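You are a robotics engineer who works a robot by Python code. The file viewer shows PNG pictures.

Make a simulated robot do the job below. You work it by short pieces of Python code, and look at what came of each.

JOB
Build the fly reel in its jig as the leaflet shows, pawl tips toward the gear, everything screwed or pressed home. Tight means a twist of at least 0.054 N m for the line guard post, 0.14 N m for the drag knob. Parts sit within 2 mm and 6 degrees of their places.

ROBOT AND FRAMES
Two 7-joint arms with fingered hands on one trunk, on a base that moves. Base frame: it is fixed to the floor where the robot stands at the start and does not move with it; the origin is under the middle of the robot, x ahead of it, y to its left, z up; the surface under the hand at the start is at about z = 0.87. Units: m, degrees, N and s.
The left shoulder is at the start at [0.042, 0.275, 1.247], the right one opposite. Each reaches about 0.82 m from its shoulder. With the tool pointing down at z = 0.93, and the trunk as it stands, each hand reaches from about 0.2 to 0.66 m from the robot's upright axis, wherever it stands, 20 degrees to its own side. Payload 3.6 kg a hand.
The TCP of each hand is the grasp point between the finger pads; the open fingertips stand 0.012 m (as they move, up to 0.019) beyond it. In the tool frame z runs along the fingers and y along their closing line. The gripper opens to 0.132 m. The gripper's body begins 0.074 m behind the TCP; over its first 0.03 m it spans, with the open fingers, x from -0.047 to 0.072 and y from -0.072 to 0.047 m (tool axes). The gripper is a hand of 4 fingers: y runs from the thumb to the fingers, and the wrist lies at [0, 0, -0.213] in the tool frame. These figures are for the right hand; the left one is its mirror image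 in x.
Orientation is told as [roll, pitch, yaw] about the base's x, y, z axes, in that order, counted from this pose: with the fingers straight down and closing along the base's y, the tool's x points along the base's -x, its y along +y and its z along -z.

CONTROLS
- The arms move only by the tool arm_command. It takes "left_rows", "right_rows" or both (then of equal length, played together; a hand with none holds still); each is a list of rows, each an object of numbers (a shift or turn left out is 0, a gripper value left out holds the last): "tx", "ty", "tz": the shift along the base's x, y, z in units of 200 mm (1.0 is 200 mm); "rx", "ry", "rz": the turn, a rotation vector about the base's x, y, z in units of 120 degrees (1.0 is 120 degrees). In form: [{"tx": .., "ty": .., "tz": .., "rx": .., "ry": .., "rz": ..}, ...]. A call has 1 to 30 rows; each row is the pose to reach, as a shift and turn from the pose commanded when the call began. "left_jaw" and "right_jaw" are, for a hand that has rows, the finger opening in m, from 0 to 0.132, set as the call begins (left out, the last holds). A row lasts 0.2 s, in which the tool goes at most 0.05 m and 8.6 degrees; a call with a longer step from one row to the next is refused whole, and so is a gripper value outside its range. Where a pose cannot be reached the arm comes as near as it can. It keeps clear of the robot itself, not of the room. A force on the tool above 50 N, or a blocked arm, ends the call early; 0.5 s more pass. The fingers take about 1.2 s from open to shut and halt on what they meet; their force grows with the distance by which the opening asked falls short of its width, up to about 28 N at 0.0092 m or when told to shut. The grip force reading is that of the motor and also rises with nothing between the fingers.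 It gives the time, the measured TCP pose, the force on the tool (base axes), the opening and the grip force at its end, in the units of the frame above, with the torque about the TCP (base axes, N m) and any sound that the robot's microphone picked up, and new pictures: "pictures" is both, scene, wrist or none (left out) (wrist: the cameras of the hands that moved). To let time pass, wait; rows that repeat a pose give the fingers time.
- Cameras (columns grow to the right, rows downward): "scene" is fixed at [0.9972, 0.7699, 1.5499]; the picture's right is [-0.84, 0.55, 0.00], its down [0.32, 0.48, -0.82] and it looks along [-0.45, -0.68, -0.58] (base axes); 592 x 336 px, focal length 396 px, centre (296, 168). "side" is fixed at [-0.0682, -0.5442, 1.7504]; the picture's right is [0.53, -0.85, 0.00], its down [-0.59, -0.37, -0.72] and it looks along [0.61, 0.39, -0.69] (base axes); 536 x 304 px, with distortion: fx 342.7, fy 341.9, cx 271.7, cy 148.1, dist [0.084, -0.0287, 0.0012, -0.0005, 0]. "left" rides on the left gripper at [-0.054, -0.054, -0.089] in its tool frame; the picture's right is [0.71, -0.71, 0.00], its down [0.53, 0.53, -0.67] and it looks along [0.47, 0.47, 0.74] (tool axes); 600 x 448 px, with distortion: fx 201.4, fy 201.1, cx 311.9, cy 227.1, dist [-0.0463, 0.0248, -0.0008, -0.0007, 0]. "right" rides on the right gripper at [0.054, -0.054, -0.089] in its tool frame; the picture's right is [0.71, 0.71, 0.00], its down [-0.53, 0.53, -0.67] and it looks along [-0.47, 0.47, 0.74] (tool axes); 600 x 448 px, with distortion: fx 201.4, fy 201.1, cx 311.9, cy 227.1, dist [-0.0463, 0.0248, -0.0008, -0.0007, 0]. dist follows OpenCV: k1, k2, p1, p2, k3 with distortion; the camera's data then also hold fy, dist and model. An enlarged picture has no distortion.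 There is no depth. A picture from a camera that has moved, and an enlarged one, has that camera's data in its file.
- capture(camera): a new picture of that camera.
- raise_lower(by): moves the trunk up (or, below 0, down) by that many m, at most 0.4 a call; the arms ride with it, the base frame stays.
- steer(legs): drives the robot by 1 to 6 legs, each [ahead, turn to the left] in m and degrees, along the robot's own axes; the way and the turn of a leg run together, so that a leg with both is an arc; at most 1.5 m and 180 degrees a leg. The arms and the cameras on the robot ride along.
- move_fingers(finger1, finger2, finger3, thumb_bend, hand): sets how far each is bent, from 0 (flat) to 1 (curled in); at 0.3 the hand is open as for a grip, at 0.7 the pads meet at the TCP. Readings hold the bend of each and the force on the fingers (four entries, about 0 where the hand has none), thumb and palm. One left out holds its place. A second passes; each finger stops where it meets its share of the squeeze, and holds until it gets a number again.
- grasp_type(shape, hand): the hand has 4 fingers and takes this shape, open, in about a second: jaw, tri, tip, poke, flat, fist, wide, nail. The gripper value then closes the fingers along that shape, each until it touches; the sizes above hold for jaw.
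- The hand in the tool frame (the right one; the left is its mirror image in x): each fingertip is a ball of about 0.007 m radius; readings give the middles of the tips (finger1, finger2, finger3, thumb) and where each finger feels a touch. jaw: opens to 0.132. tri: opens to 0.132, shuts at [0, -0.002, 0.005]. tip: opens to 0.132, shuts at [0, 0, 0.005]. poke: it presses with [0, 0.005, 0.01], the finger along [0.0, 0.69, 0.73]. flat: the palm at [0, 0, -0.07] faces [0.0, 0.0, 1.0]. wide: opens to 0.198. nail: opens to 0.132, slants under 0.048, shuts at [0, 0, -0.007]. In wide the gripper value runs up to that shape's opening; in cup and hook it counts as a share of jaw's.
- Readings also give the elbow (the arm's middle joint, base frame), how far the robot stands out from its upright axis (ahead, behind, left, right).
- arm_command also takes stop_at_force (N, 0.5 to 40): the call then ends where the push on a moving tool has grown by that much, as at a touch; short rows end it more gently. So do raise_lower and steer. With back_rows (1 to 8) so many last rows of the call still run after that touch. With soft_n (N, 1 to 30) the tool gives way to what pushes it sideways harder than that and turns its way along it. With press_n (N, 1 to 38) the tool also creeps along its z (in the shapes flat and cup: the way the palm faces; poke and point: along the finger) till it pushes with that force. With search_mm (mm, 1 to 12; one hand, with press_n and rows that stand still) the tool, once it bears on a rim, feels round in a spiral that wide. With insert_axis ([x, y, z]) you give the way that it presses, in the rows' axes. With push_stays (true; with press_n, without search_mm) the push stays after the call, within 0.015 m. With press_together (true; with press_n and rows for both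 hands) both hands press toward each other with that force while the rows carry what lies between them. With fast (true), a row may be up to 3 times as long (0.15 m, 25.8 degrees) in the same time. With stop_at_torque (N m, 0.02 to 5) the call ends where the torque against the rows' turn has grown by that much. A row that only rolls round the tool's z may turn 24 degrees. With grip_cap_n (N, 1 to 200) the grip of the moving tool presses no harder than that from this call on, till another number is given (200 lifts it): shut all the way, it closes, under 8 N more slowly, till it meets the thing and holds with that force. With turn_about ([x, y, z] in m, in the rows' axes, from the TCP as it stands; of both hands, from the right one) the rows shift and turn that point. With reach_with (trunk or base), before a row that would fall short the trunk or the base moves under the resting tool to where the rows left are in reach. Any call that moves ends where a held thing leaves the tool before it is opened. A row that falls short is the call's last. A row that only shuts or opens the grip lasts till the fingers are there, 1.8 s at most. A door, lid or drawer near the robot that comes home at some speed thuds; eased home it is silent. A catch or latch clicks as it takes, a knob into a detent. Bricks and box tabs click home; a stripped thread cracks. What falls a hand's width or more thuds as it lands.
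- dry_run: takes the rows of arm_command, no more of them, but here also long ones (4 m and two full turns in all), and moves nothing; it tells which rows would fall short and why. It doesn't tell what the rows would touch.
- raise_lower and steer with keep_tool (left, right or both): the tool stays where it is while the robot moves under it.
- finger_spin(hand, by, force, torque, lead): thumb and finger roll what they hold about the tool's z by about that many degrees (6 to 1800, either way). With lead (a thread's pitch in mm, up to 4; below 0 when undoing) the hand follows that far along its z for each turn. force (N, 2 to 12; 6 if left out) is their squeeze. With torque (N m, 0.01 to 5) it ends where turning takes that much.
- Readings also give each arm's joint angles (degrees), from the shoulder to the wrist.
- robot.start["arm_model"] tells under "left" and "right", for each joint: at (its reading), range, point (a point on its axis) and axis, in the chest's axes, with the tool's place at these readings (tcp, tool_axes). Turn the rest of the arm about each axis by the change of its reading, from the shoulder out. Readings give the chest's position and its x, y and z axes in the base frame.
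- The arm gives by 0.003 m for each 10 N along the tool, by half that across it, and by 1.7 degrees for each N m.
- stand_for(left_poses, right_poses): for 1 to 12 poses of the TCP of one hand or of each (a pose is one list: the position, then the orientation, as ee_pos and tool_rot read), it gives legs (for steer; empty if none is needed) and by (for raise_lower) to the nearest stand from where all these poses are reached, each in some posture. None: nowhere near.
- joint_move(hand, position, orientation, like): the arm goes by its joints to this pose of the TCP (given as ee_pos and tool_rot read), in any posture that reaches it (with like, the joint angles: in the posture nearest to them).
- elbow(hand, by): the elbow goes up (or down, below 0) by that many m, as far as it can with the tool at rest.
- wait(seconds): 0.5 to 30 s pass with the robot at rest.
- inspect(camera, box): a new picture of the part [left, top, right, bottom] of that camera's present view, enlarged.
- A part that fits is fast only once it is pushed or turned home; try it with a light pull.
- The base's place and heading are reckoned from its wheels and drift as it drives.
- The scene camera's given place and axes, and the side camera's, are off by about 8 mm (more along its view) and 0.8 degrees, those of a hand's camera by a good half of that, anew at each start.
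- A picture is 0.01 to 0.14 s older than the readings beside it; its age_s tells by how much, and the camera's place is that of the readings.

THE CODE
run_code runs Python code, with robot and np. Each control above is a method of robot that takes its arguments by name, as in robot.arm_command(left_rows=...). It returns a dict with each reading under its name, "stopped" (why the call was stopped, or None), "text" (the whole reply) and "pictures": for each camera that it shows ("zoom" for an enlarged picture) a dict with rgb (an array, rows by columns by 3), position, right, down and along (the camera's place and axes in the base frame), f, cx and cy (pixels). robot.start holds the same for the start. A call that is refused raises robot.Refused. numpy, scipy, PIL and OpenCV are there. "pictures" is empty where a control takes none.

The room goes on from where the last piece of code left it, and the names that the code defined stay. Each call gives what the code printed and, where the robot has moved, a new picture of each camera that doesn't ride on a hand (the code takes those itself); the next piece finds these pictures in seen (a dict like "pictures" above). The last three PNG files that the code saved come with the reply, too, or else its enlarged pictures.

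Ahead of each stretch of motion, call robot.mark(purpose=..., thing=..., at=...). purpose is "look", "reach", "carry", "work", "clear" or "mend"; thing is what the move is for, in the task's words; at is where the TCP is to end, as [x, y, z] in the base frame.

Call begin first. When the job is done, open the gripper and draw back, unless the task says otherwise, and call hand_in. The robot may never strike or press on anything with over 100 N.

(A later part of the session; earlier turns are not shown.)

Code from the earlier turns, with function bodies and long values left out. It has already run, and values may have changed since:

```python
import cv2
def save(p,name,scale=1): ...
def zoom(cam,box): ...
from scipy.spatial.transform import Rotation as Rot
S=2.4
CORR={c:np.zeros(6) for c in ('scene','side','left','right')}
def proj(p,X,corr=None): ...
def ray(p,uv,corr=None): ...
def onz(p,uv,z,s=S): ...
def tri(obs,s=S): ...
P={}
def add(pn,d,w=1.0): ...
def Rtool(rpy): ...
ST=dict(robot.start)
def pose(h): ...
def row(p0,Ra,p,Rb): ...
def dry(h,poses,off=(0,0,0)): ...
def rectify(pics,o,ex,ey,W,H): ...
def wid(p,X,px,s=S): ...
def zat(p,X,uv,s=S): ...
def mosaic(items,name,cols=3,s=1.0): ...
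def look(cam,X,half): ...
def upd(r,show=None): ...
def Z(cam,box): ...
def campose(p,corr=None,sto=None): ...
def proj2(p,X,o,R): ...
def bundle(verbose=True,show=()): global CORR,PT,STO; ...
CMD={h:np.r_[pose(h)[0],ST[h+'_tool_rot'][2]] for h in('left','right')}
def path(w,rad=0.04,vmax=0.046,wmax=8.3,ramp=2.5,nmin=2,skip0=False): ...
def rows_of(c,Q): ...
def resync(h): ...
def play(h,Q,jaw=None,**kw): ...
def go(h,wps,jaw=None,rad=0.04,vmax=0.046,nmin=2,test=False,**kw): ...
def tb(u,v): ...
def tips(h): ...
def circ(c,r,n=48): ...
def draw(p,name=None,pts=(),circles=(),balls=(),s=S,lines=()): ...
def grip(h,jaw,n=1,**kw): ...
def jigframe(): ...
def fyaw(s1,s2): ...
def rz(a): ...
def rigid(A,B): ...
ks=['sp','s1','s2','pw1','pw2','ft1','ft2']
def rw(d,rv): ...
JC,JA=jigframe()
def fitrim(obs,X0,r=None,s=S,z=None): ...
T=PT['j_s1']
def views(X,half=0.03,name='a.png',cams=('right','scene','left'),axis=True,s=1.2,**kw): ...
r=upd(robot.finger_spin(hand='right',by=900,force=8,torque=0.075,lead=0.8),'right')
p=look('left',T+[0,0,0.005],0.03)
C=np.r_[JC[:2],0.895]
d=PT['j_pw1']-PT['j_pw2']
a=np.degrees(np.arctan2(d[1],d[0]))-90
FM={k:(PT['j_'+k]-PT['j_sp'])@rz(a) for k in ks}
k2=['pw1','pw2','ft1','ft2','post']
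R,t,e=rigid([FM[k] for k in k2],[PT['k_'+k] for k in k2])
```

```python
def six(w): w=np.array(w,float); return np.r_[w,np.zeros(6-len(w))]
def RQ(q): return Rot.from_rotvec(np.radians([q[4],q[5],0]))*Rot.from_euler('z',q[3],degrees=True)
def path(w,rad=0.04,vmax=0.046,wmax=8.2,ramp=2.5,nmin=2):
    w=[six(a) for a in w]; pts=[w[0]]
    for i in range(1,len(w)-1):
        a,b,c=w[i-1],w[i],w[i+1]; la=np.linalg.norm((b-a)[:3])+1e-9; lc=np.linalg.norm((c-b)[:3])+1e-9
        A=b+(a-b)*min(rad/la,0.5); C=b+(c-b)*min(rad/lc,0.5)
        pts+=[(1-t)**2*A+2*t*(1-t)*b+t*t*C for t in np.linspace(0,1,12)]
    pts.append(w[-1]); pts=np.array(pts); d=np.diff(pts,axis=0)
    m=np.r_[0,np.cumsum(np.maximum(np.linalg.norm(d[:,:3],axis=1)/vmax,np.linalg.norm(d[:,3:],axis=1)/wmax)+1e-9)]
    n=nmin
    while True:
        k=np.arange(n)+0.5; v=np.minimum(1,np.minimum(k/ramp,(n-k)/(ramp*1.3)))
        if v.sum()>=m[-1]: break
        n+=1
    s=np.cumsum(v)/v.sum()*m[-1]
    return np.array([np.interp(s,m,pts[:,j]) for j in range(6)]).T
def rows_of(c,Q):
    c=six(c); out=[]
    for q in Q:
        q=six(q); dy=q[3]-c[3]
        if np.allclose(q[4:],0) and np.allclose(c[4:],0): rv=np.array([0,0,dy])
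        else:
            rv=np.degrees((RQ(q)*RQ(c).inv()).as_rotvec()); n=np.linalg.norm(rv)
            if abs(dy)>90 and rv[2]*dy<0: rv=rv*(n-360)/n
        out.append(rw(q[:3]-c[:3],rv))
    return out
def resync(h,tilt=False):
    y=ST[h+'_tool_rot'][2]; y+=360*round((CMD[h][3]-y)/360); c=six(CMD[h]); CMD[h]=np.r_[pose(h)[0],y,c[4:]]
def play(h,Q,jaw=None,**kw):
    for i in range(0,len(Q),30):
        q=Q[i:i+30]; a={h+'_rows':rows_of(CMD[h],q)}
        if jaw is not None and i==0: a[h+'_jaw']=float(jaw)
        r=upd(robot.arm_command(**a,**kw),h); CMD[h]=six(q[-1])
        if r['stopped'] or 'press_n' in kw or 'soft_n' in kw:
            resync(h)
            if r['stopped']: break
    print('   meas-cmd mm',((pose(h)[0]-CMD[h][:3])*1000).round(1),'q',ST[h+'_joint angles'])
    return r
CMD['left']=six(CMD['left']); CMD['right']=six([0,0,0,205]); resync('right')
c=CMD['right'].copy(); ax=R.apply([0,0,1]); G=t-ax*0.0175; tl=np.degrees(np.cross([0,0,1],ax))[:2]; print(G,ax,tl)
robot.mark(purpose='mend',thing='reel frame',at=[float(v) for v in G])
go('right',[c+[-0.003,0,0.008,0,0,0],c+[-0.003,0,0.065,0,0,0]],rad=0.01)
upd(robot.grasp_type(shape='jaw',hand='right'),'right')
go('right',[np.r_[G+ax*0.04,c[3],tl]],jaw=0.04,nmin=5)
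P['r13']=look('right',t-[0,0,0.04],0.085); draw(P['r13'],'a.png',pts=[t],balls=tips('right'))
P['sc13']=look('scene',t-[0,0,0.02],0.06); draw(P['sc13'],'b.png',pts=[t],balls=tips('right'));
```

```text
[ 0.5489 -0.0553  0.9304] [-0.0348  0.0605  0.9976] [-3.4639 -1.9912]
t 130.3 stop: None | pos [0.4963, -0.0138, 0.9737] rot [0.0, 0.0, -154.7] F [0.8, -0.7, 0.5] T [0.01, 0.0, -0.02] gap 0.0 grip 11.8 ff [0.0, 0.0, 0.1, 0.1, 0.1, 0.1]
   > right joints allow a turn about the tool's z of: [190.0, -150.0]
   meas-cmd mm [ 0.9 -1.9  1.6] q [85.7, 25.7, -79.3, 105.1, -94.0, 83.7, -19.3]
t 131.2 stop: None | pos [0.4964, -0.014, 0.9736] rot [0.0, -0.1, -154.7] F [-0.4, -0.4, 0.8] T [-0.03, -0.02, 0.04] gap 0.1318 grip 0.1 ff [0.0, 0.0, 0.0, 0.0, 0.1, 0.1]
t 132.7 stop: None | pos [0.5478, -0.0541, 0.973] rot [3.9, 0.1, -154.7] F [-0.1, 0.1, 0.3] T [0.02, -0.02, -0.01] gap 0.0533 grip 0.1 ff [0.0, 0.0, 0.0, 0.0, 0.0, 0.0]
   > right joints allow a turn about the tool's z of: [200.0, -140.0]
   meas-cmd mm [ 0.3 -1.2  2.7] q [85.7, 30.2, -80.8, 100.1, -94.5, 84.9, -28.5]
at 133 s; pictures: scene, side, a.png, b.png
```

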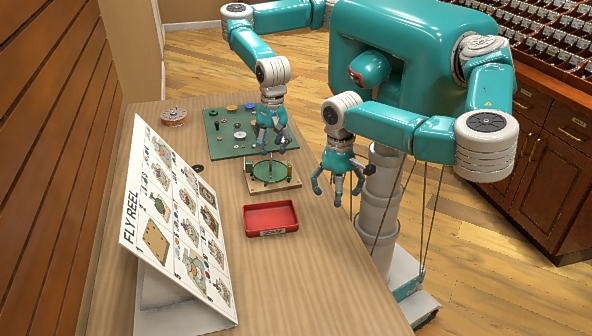

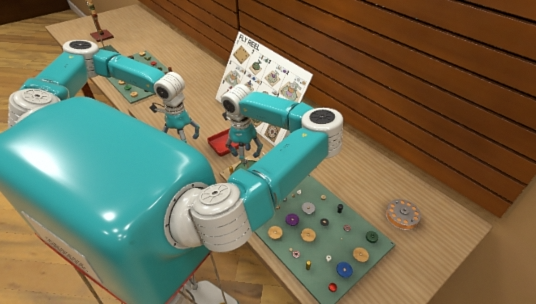

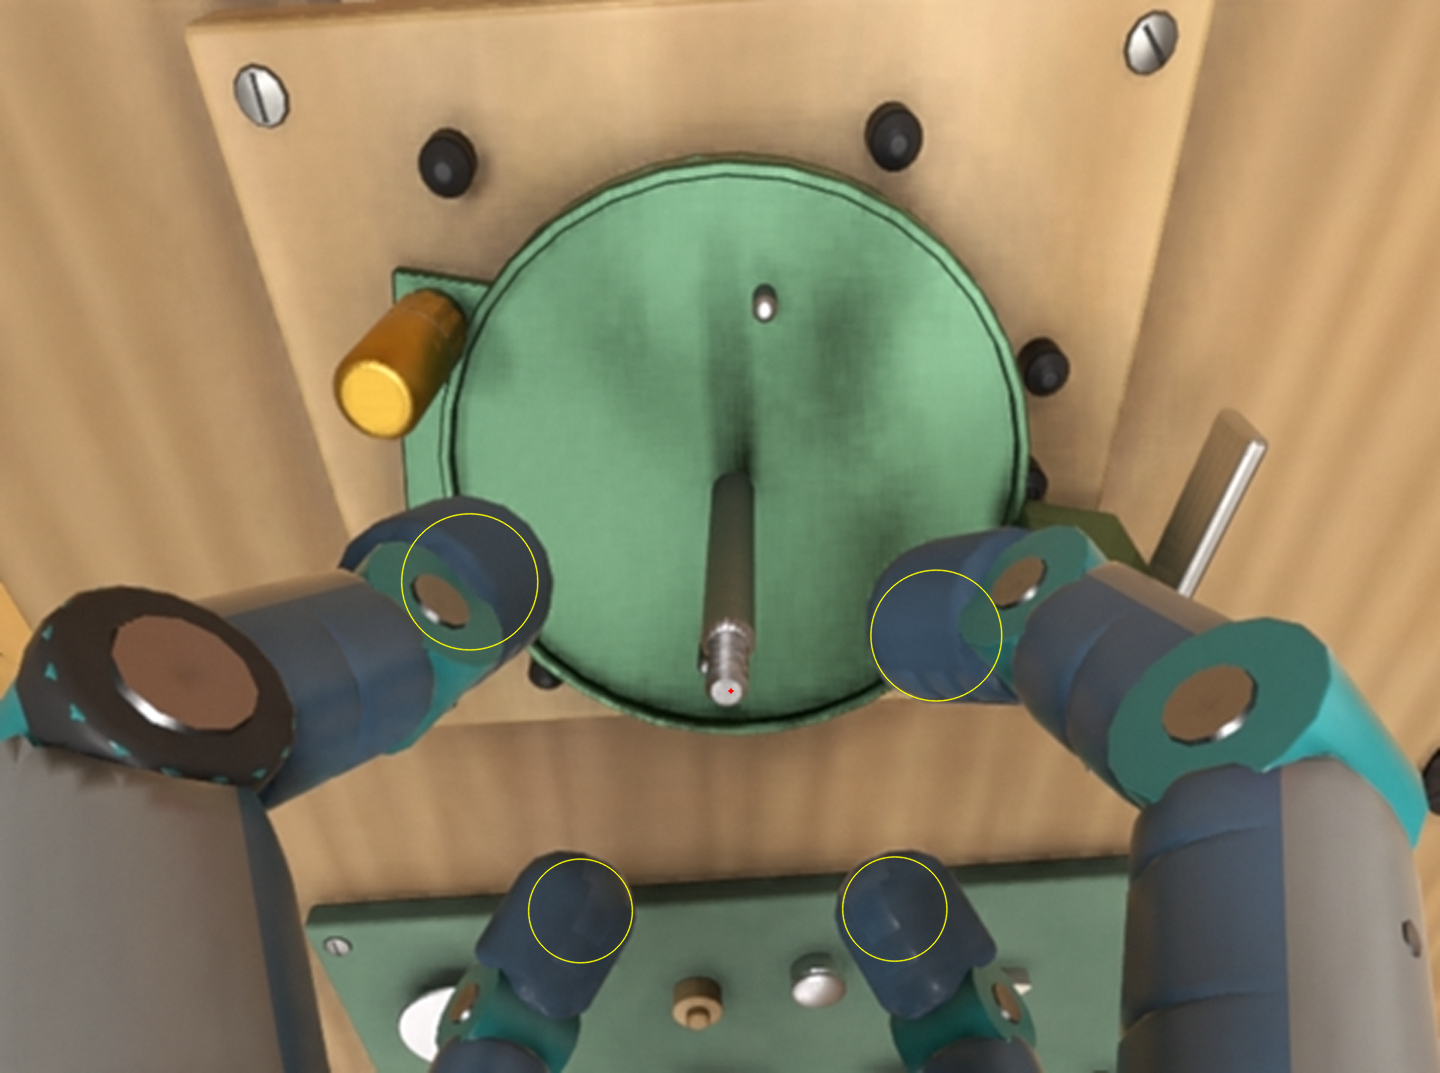

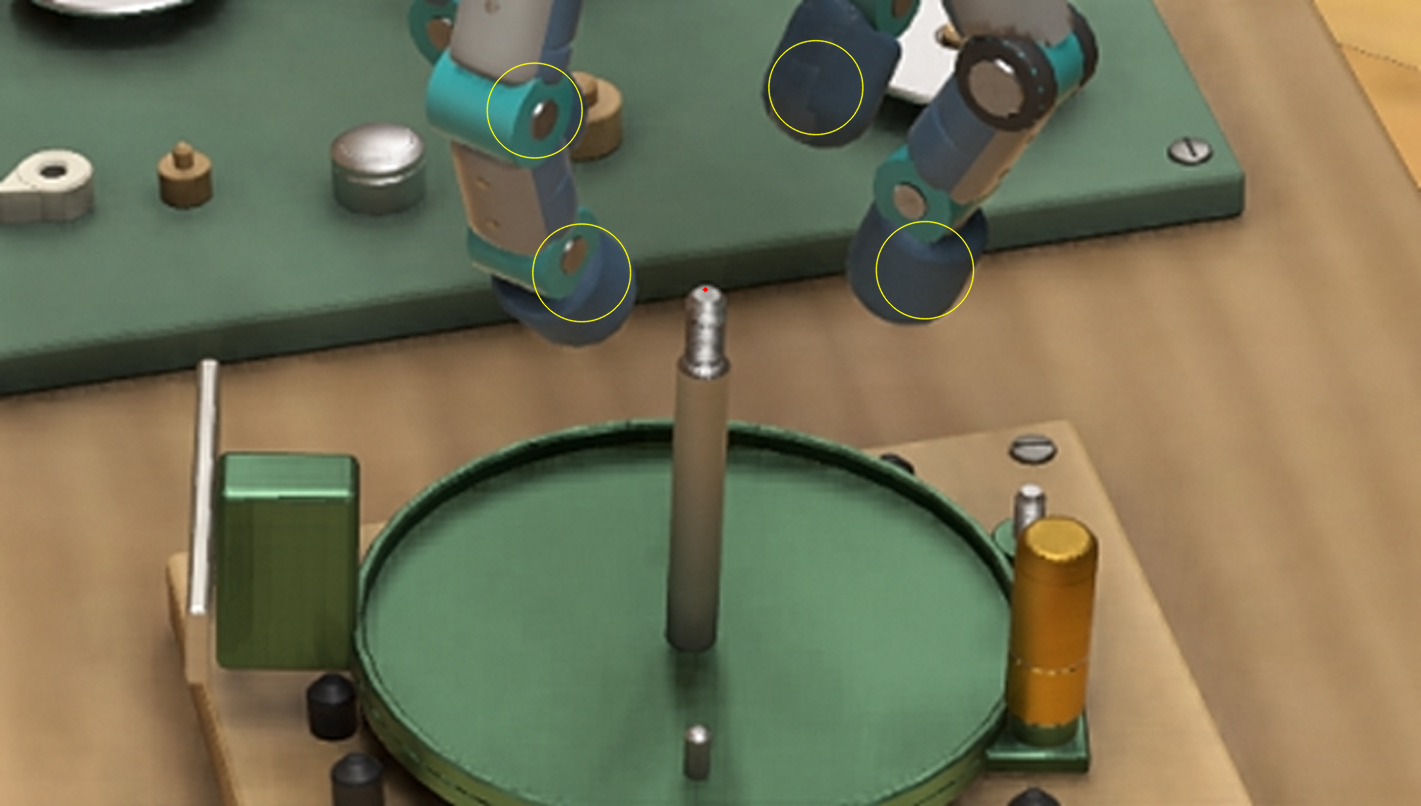

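```python
print(ST['right_fingertips'],ST['right_bend'])
add('r13',dict(J2=(261,95),J3=(1150,42),p2=(442,171),p3=(898,144),p4=(1046,374),mA=(338,946),k_pw1=(764,309),k_post=(376,398),k_sp=(726,692),k_ft1=(1258,443)),0.8)
add('sc13',dict(J1=(1033,449),mA=(1189,151),k_sp=(706,294),k_pw1=(697,732),k_post=(1058,538),k_ft1=(198,608),k_ft2=(208,363)),0.6)
bundle(show=['k_sp','k_pw1','k_post'])
k2=['pw1','ft1','ft2','post','sp']; FM['post']=FM['s1']+[0,0,0.0211]
R,t,e=rigid([FM[k] for k in k2],[PT['k_'+k] for k in k2]); print(R.as_euler('xyz',degrees=True),t,e)
def camtcp(p):
    "TCP and tool axes from a hand picture's refined camera pose"
    o,Rc=campose(p); c=CORR[p['cam']]; Rn=Rc@cv2.Rodrigues(c[3:])[0].T; on=o-Rn@c[:3]
    sx=1 if p['cam']=='right' else -1
    al=np.array([-0.4725*sx,0.4725,0.7440]); al/=np.linalg.norm(al); ri=np.array([1,sx,0])/2**.5; M=np.array([ri,np.cross(al,ri),al]).T
    Rt=Rn@M.T; return on-Rt@NOM[p['cam']],Rt
NOM={'right':np.array([0.054,-0.054,-0.089]),'left':np.array([-0.054,-0.054,-0.089])}
for h in NOM:
    v=[(np.array(p['position'])-p['tool'][0])@p['tool'][1] for p in {p['st']:p for p in P.values() if p['cam']==h and 'tool' in p}.values()]
    print(h,len(v),np.mean(v,0),np.std(v,0))
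print(camtcp(P['r13'])[0],pose('right')[0],CMD['right'])
```

```text
[[0.0301, 0.0, 0.0062], [0.0002, 0.0299, 0.0061], [-0.03, 0.0003, 0.0061], [0.0003, -0.0392, 0.0059]] [0.56, 0.56, 0.56, 0.51]
rms 0.58
scene [-1.35  0.11 14.47] [ 0.27 -0.27 -0.3 ] sd [1.  1.8 1.6]
side [-4.74  2.53 -7.43] [ 0.01  0.15 -0.05] sd [1.5 2.2 1.7]
left [-2.61 -1.71 -0.35] [ 0.44 -0.31 -0.01] sd [0.3 1.4 1.5]
right [-0.36 -1.72 -3.08] [ 0.29 -0.52 -0.03] sd [0.3 1.4 1.5]
('left', 33.5) [-0.13  0.03  0.02] [ 0.   -0.01 -0.02]
('left', 128.8) [-0.22 -0.1  -0.11] [ 0.01  0.   -0.01]
('right', 128.8) [-0.17 -0.08  0.08] [-0.04  0.02  0.  ]
('right', 132.7) [ 0.21 -0.06  0.06] [-0.01 -0.02 -0.01]
k_sp [ 0.5476 -0.0555  0.946 ] [0.4 0.8 2.1]
k_pw1 [ 0.5662 -0.0294  0.8897] [0.2 0.3 2. ]
k_post [ 0.513  -0.0131  0.9144] [0.3 0.3 2. ]
[ -1.6386  -3.9666 -28.2302] [ 0.5477 -0.055   0.9468] [0.6795 0.1848 0.5007 0.9174 0.9323]
right 6 [ 0.0537 -0.0531 -0.0887] [0.0005 0.0007 0.0009]
left 7 [-0.054  -0.0537 -0.0888] [0.0006 0.0009 0.0006]
[ 0.5479 -0.0545  0.9713] [ 0.5478 -0.0541  0.973 ] [  0.5475  -0.0529   0.9703 205.3     -3.4639  -1.9912]
at 133 s; pictures: none, as the robot has not moved
```

```python
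CMD['right'][:3]=[0.5478,-0.0543,0.9722]
c=CMD['right'].copy(); ax=R.apply([0,0,1]); t=np.array([0.5477,-0.0552,0.9464]); G=t-ax*0.0175
go('right',[np.r_[G+ax*0.02,c[3:]],np.r_[G,c[3:]]],jaw=0.036,vmax=0.015,grip_cap_n=200)
print(ST['right_fingertips'])
grip('right',0.0)
JC,JA=jigframe()
c=CMD['right'].copy()
go('right',[c+[0,0,0.009,0,0,0],[JC[0],JC[1],0.9385,c[3]+10.7,0,0]],vmax=0.008,rad=0.005)
C=np.r_[JC[:2],0.90]
P['r14']=look('right',C-[0,0,0.01],0.10); save(P['r14'],'a.png',S)
P['l14']=look('left',C,0.07); save(P['l14'],'b.png',S)
P['sc14']=look('scene',C,0.06); save(P['sc14'],'c.png',S)
```

```text
t 134.6 stop: None | pos [0.549, -0.0566, 0.9285] rot [3.9, 0.2, -154.7] F [0.3, -0.8, 0.0] T [0.02, -0.01, 0.02] gap 0.0359 grip 0.0 ff [0.0, 0.0, 0.1, 0.0, 0.1, 0.1]
   > right joints allow a turn about the tool's z of: [210.0, -140.0]
   meas-cmd mm [ 0.5 -0.4 -0.4] q [82.0, 28.6, -83.9, 98.1, -98.8, 81.6, -29.0]
[[0.0252, -0.0001, 0.0053], [0.0007, 0.0243, 0.0052], [-0.0251, 0.0, 0.005], [0.0002, -0.0251, 0.0049]]
t 136.3 stop: None | pos [0.5489, -0.0567, 0.9281] rot [3.9, 0.1, -154.7] F [-0.4, -0.1, -0.7] T [-0.02, 0.03, 0.02] gap 0.0025 grip 19.2 ff [14.1, 14.5, 14.2, 0.1, 14.8, 0.0]
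   > left_mean force: [0.0, 0.02, 0.22]
   > right_mean force: [-0.03, 0.08, 0.03]
   > right_touch: [[0.0047, -0.0001, 0.0049], [-0.0004, 0.0042, 0.0051], [-0.0033, 0.0002, 0.0048], [-0.0002, -0.0039, 0.0047]]
   > right joints allow a turn about the tool's z of: [210.0, -140.0]
   tips mm [[7.9, -0.5, 5.5], [-0.5, 8.6, 4.9], [-6.6, -0.3, 4.8], [-0.8, -7.8, 5.0]]
t 138.0 stop: None | pos [0.5458, -0.0508, 0.9373] rot [0.0, 0.0, -144.1] F [0.0, 0.4, -2.3] T [0.01, 0.0, -0.02] gap 0.003 grip 27.6 ff [25.2, 26.0, 25.5, 0.0, 27.9, 0.0]
   > right_touch: [[0.0032, 0.0006, 0.0048], [-0.0003, 0.0043, 0.0047], [-0.0024, -0.0001, 0.0058], [0.0001, -0.0041, 0.0036]]
   > right joints allow a turn about the tool's z of: [220.0, -130.0]
   meas-cmd mm [ 0.1 -0.  -1.2] q [81.6, 30.1, -82.2, 99.1, -96.5, 79.9, -40.7]
at 138 s; pictures: scene, side, a.png, b.png, c.png
```

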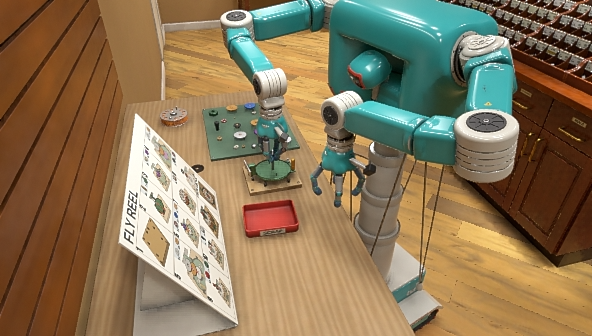

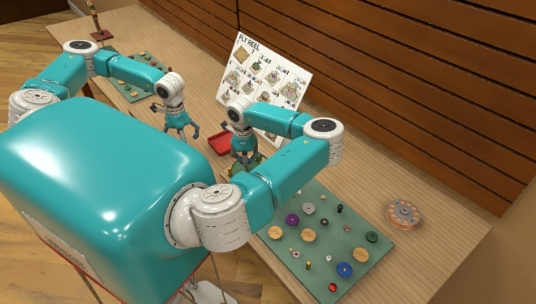

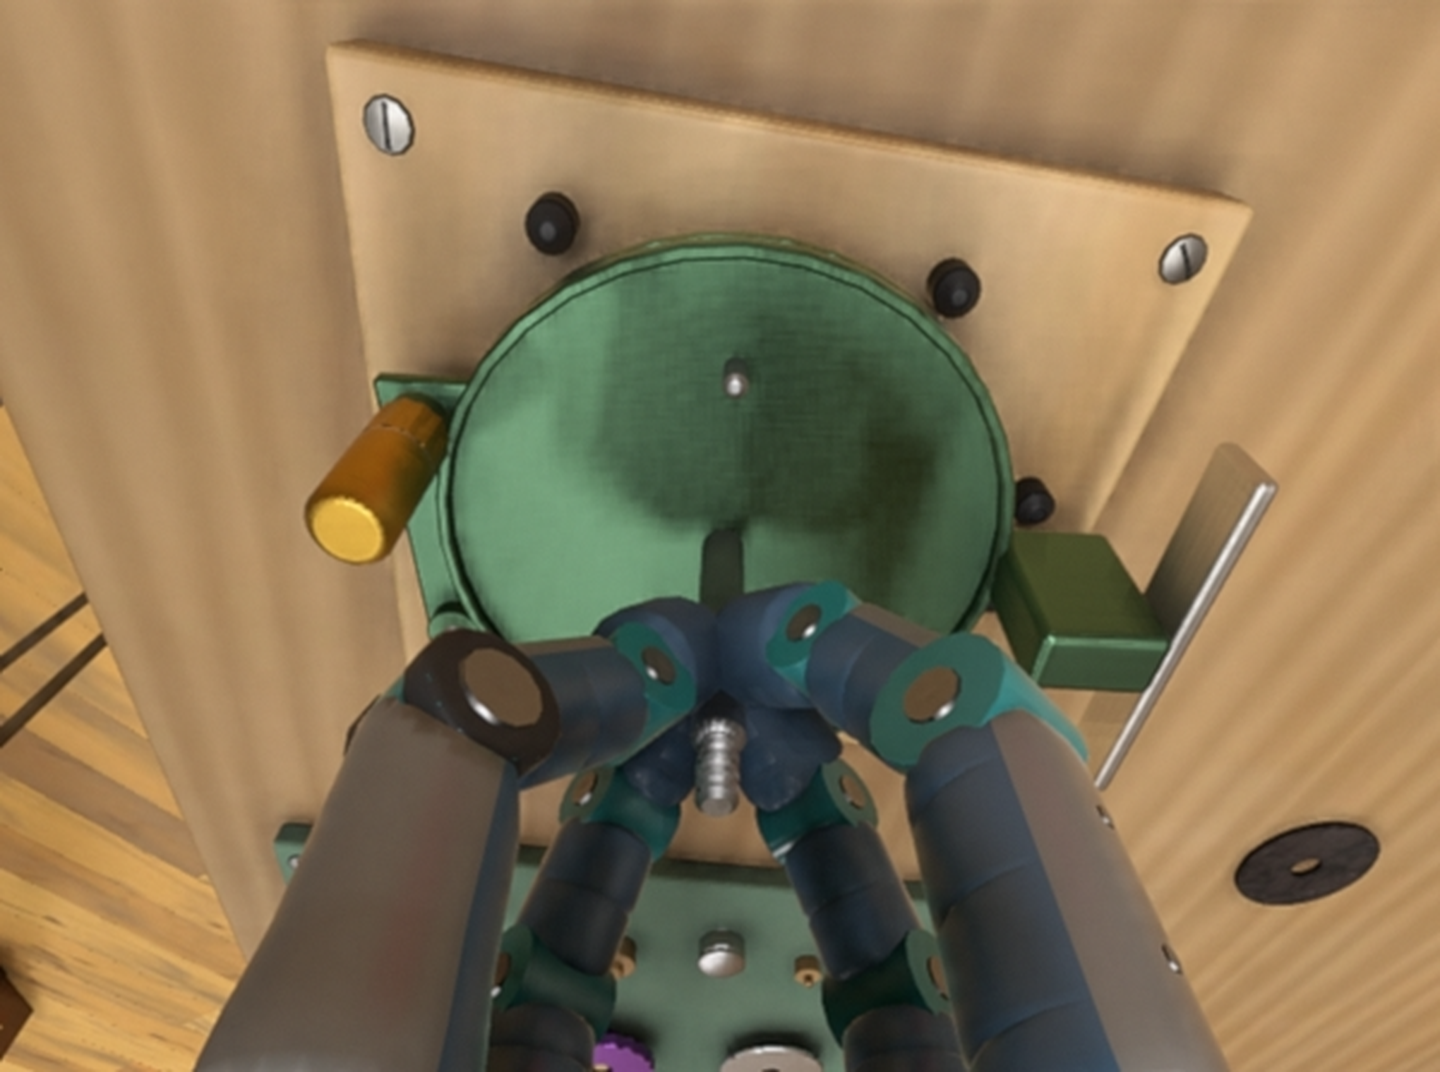

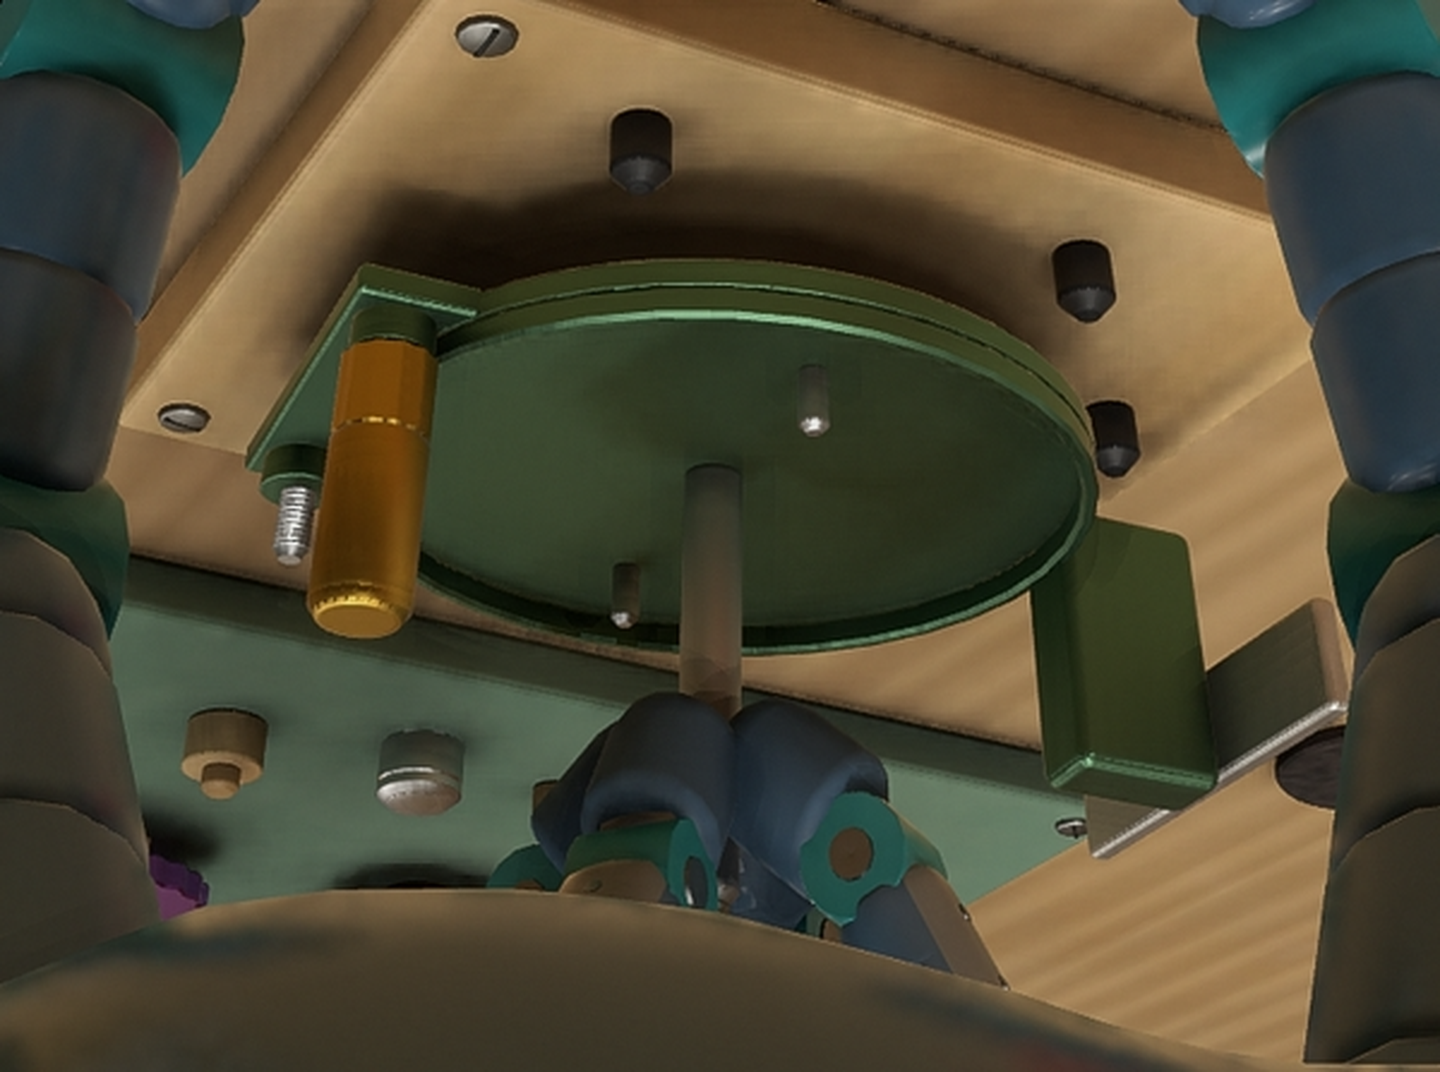

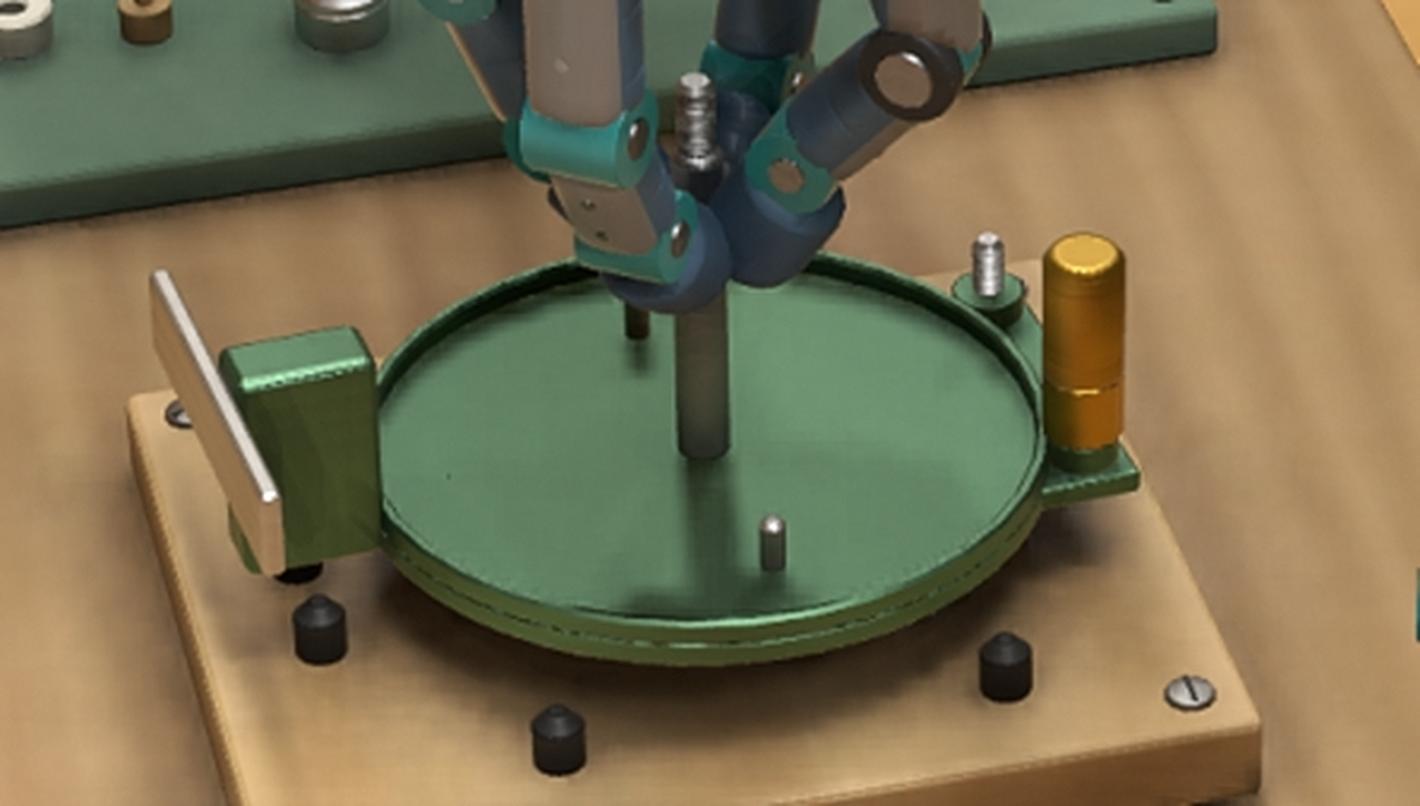

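```python
add('r14',dict(J2=(388,124),J3=(1183,259),p2=(547,231),p3=(959,296),p4=(1037,509),m_pw1=(735,386),m_post=(345,530),m_sp=(716,803),m_ft1=(1266,487),m_ft2=(1101,783)),0.8)
add('l14',dict(J2=(486,37),J1=(184,418),m_pw1=(814,429),m_pw2=(623,623),m_s2=(290,558),m_post=(359,617),m_ft1=(1338,707),m_ft2=(1101,853)),0.6)
add('sc14',dict(J2=(1189,692),m_sp=(695,79),m_pw1=(772,520),m_post=(1085,252),m_s2=(988,239),m_ft1=(268,496),m_ft2=(160,274)),0.6)
bundle()
k2=['pw1','ft1','ft2','post','sp','s2']
R,t,e=rigid([FM[k] for k in k2],[PT['m_'+k] for k in k2]); JC,JA=jigframe(); B=R.apply([0,0,-0.0665])+t
print(R.as_euler('xyz',degrees=True),t,e,B,JC,JA, R.inv().apply(PT['m_post']-t))
print(camtcp(P['r14'])[0],pose('right')[0],CMD['right'])
```

```text
rms 0.58
  outlier l5 p3 3.7
scene [-1.13  0.06 14.84] [ 0.27 -0.28 -0.3 ] sd [1.  1.8 1.6]
side [-4.74  2.86 -7.17] [ 0.02  0.15 -0.06] sd [1.5 2.2 1.7]
left [-2.55 -1.73 -0.39] [ 0.43 -0.3  -0.03] sd [0.3 1.3 1.5]
right [-0.27 -1.74 -2.96] [ 0.29 -0.52 -0.02] sd [0.3 1.3 1.5]
('right', 128.8) [-0.28 -0.04  0.17] [-0.04  0.03  0.01]
('right', 132.7) [ 0.08 -0.01  0.12] [-0.01 -0.02  0.01]
('right', 138.0) [ 0.37 -0.09 -0.27] [-0.   -0.02 -0.04]
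('left', 138.0) [0.91 0.32 0.2 ] [-0.01 -0.01  0.08]
[  1.1262  -0.98   -12.1066] [ 0.5455 -0.0519  0.9564] [0.5105 0.4751 0.5429 0.9166 0.2007 0.4932] [ 0.5468 -0.0509  0.89  ] [ 0.5456 -0.0508  0.8825] -17.545580838014548 [-0.0526  0.0211 -0.0282]
[ 0.5452 -0.0518  0.9372] [ 0.5458 -0.0508  0.9373] [  0.5457  -0.0508   0.9385 216.       0.       0.    ]
at 138 s; pictures: none, as the robot has not moved
```

```python
dR=Rot.from_euler('z',-17.55,degrees=True)*R.inv(); c=CMD['right'].copy(); tcp=np.array([0.5455,-0.0513,0.9375])
sh=np.r_[JC[:2],B[2]]+dR.apply(tcp-B)-tcp; rv=np.degrees(dR.as_rotvec()); print(sh,rv)
d=np.r_[sh,rv[2],rv[0],rv[1]]
Q=[c+d*f+[0,0,dz,0,0,0] for f,dz in((.5,0),(1,-.002),(1,-.005),(1,-.008),(1,-.011),(1,-.0135),(1,-.0155),(1,-.017))]
play('right',np.array(Q),stop_at_force=5)
P['l15']=look('left',C,0.07); draw(P['l15'],'a.png',pts=[PT['j_'+k] for k in ks])
P['sc15']=look('scene',C,0.06); draw(P['sc15'],'b.png',pts=[PT['j_'+k] for k in ks]);
```

```text
[-0.0002  0.0009  0.    ] [-0.8382  1.236  -5.4528]
t 140.0 stop: stopped in row 8 (right hand): the force on the tool changed by as much as was asked; the commanded pose now lies on the row's line, as far along as the tool got | pos [0.5457, -0.0524, 0.9248] rot [0.1, -1.6, -149.3] F [-0.2, 0.6, -1.6] T [-0.02, 0.0, -0.01] gap 0.0031 grip 28.0 ff [27.0, 26.2, 26.0, 0.0, 27.8, 0.0]
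   > right_touch: [[0.0045, -0.0004, 0.0045], [-0.0003, 0.0037, 0.005], [-0.0042, 0.0, 0.0055], [-0.0004, -0.0041, 0.0044]]
   > right joints allow a turn about the tool's z of: [210.0, -130.0]
   > stopped in row 8 (right hand): the force on the tool changed by as much as was asked; the commanded pose now lies on the row's line, as far along as the tool got
   meas-cmd mm [0. 0. 0.] q [80.7, 28.7, -82.8, 96.8, -96.3, 80.0, -36.7]
at 140 s; pictures: scene, side, a.png, b.png
```

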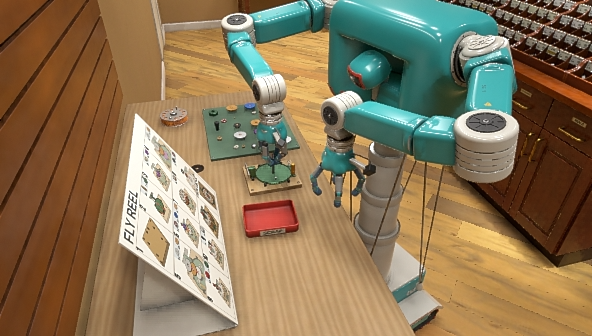

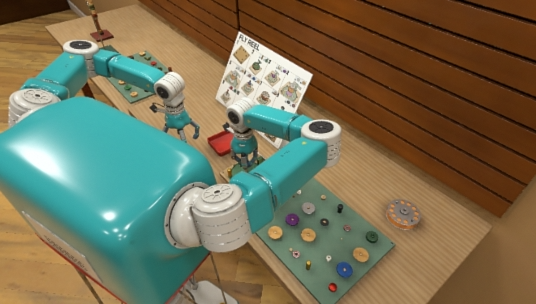

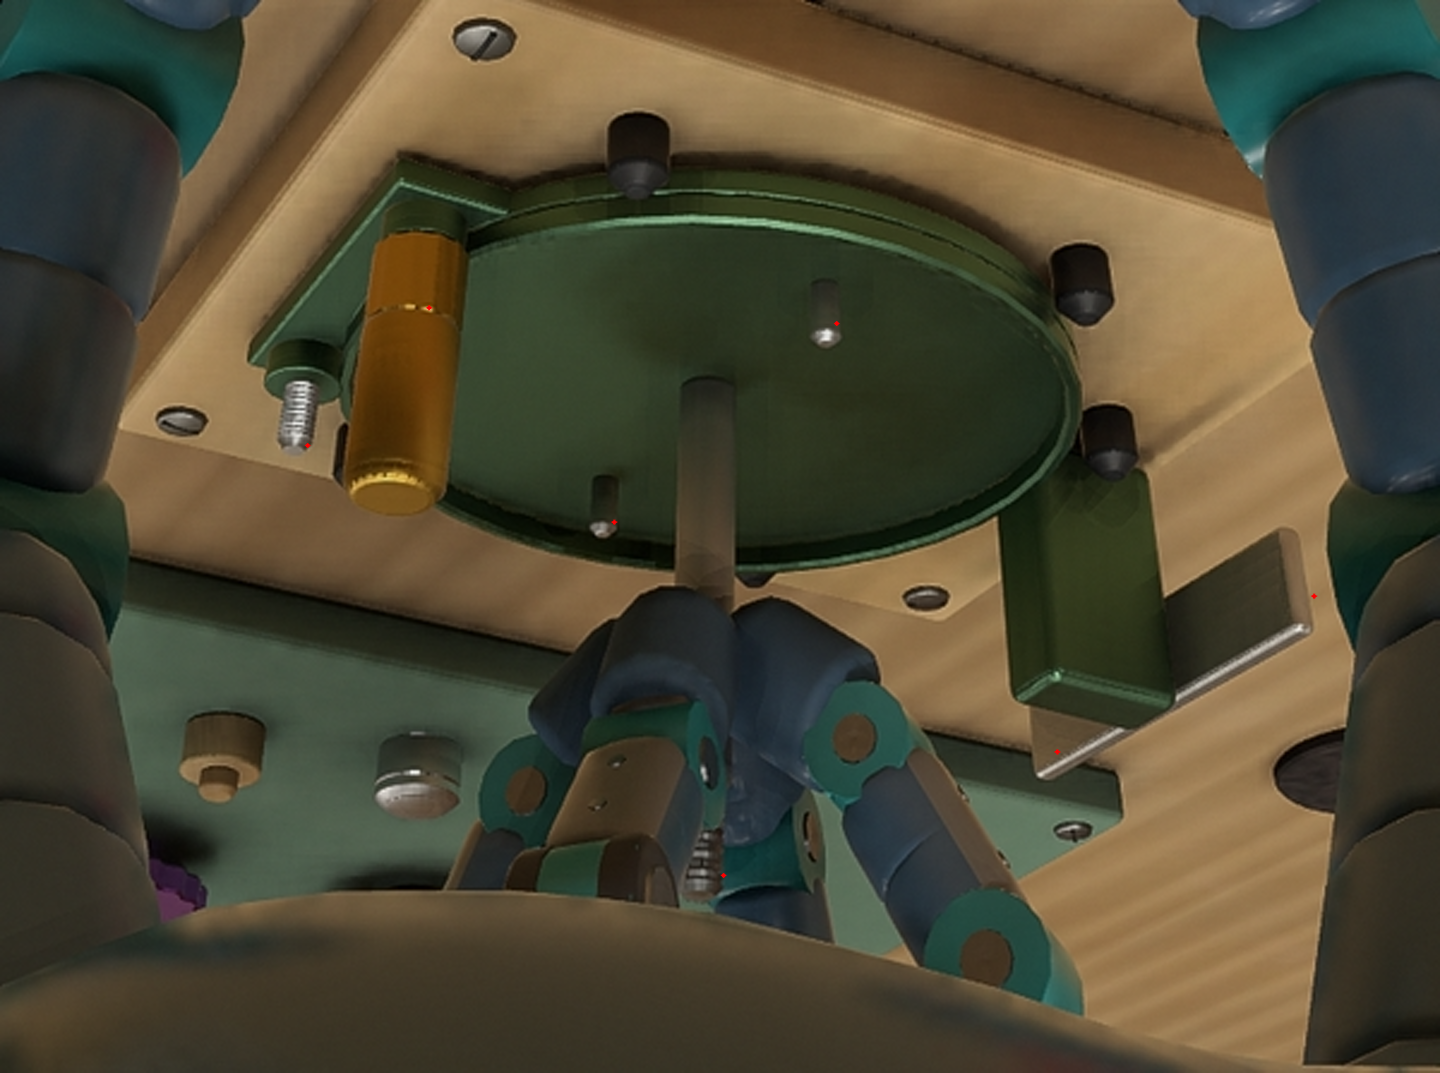

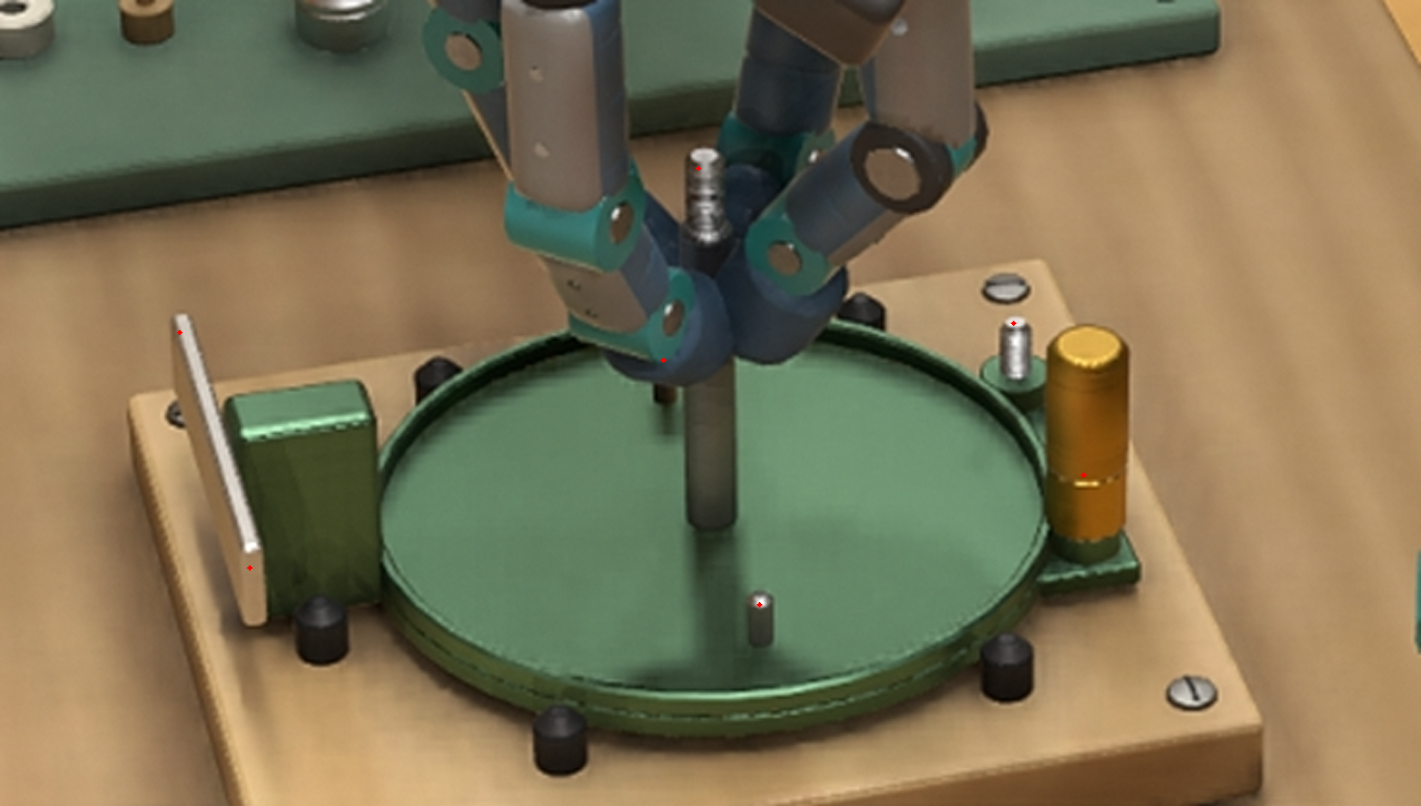

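```python
c=CMD['right'].copy()
play('right',np.array([c+[0,0,-0.001,0,0,0],c+[0,0,-0.0025,0,0,0]]))
grip('right',0.026)
c=CMD['right'].copy(); T=PT['j_s1']
robot.mark(purpose='reach',thing='line guard post',at=[float(T[0]),float(T[1]),0.911])
go('right',[[c[0],c[1],0.968,c[3]+10,0,0],[T[0],T[1],0.968,250],[T[0],T[1],0.934,260]],rad=0.012)
P['r16']=look('right',T+[0.02,-0.015,0.0],0.09); save(P['r16'],'a.png',S)
P['l16']=look('left',C,0.07); draw(P['l16'],'b.png',pts=[PT['j_'+k] for k in ks])
P['sc16']=look('scene',C+[0,0,0.005],0.06); draw(P['sc16'],'c.png',pts=[PT['j_'+k] for k in ks]);
```

```text
t 140.7 stop: None | pos [0.5461, -0.0509, 0.9226] rot [0.1, -1.6, -149.3] F [0.6, 0.1, -1.0] T [-0.02, 0.04, 0.0] gap 0.0031 grip 28.0 ff [27.0, 26.4, 26.3, 0.0, 27.9, 0.0]
   > right_touch: [[0.0044, 0.0002, 0.0044], [0.0004, 0.0041, 0.0049], [-0.0045, 0.0002, 0.0042], [0.0001, -0.004, 0.0038]]
   > right joints allow a turn about the tool's z of: [210.0, -130.0]
   meas-cmd mm [0.4 1.5 0.3] q [80.5, 28.4, -83.0, 96.3, -96.4, 79.9, -36.9]
t 141.9 stop: None | pos [0.5456, -0.0512, 0.9226] rot [0.1, -1.6, -149.3] F [0.7, 0.4, 0.7] T [-0.02, 0.01, -0.01] gap 0.0263 grip 0.1 ff [0.0, 0.0, 0.0, 0.0, 0.0, 0.0]
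   > left_mean force: [-0.07, -0.17, -0.1]
   > right_mean force: [0.36, -0.11, -0.04]
   > right joints allow a turn about the tool's z of: [210.0, -130.0]
   tips mm [[19.9, -0.2, 4.9], [-0.3, 19.7, 4.9], [-19.7, 0.4, 5.0], [0.6, -19.2, 4.4]]
t 144.0 stop: None | pos [0.5014, -0.0133, 0.9322] rot [-0.1, -0.3, -100.4] F [-0.1, -0.1, -0.3] T [-0.01, 0.0, -0.01] gap 0.026 grip 0.1 ff [0.0, 0.0, 0.0, 0.0, 0.0, 0.0]
   > right joints allow a turn about the tool's z of: [260.0, -90.0]
   meas-cmd mm [-1.   1.9 -1.8] q [83.5, 23.9, -83.9, 101.9, -97.1, 79.6, -75.0]
at 144 s; pictures: scene, side, a.png, b.png, c.png
```

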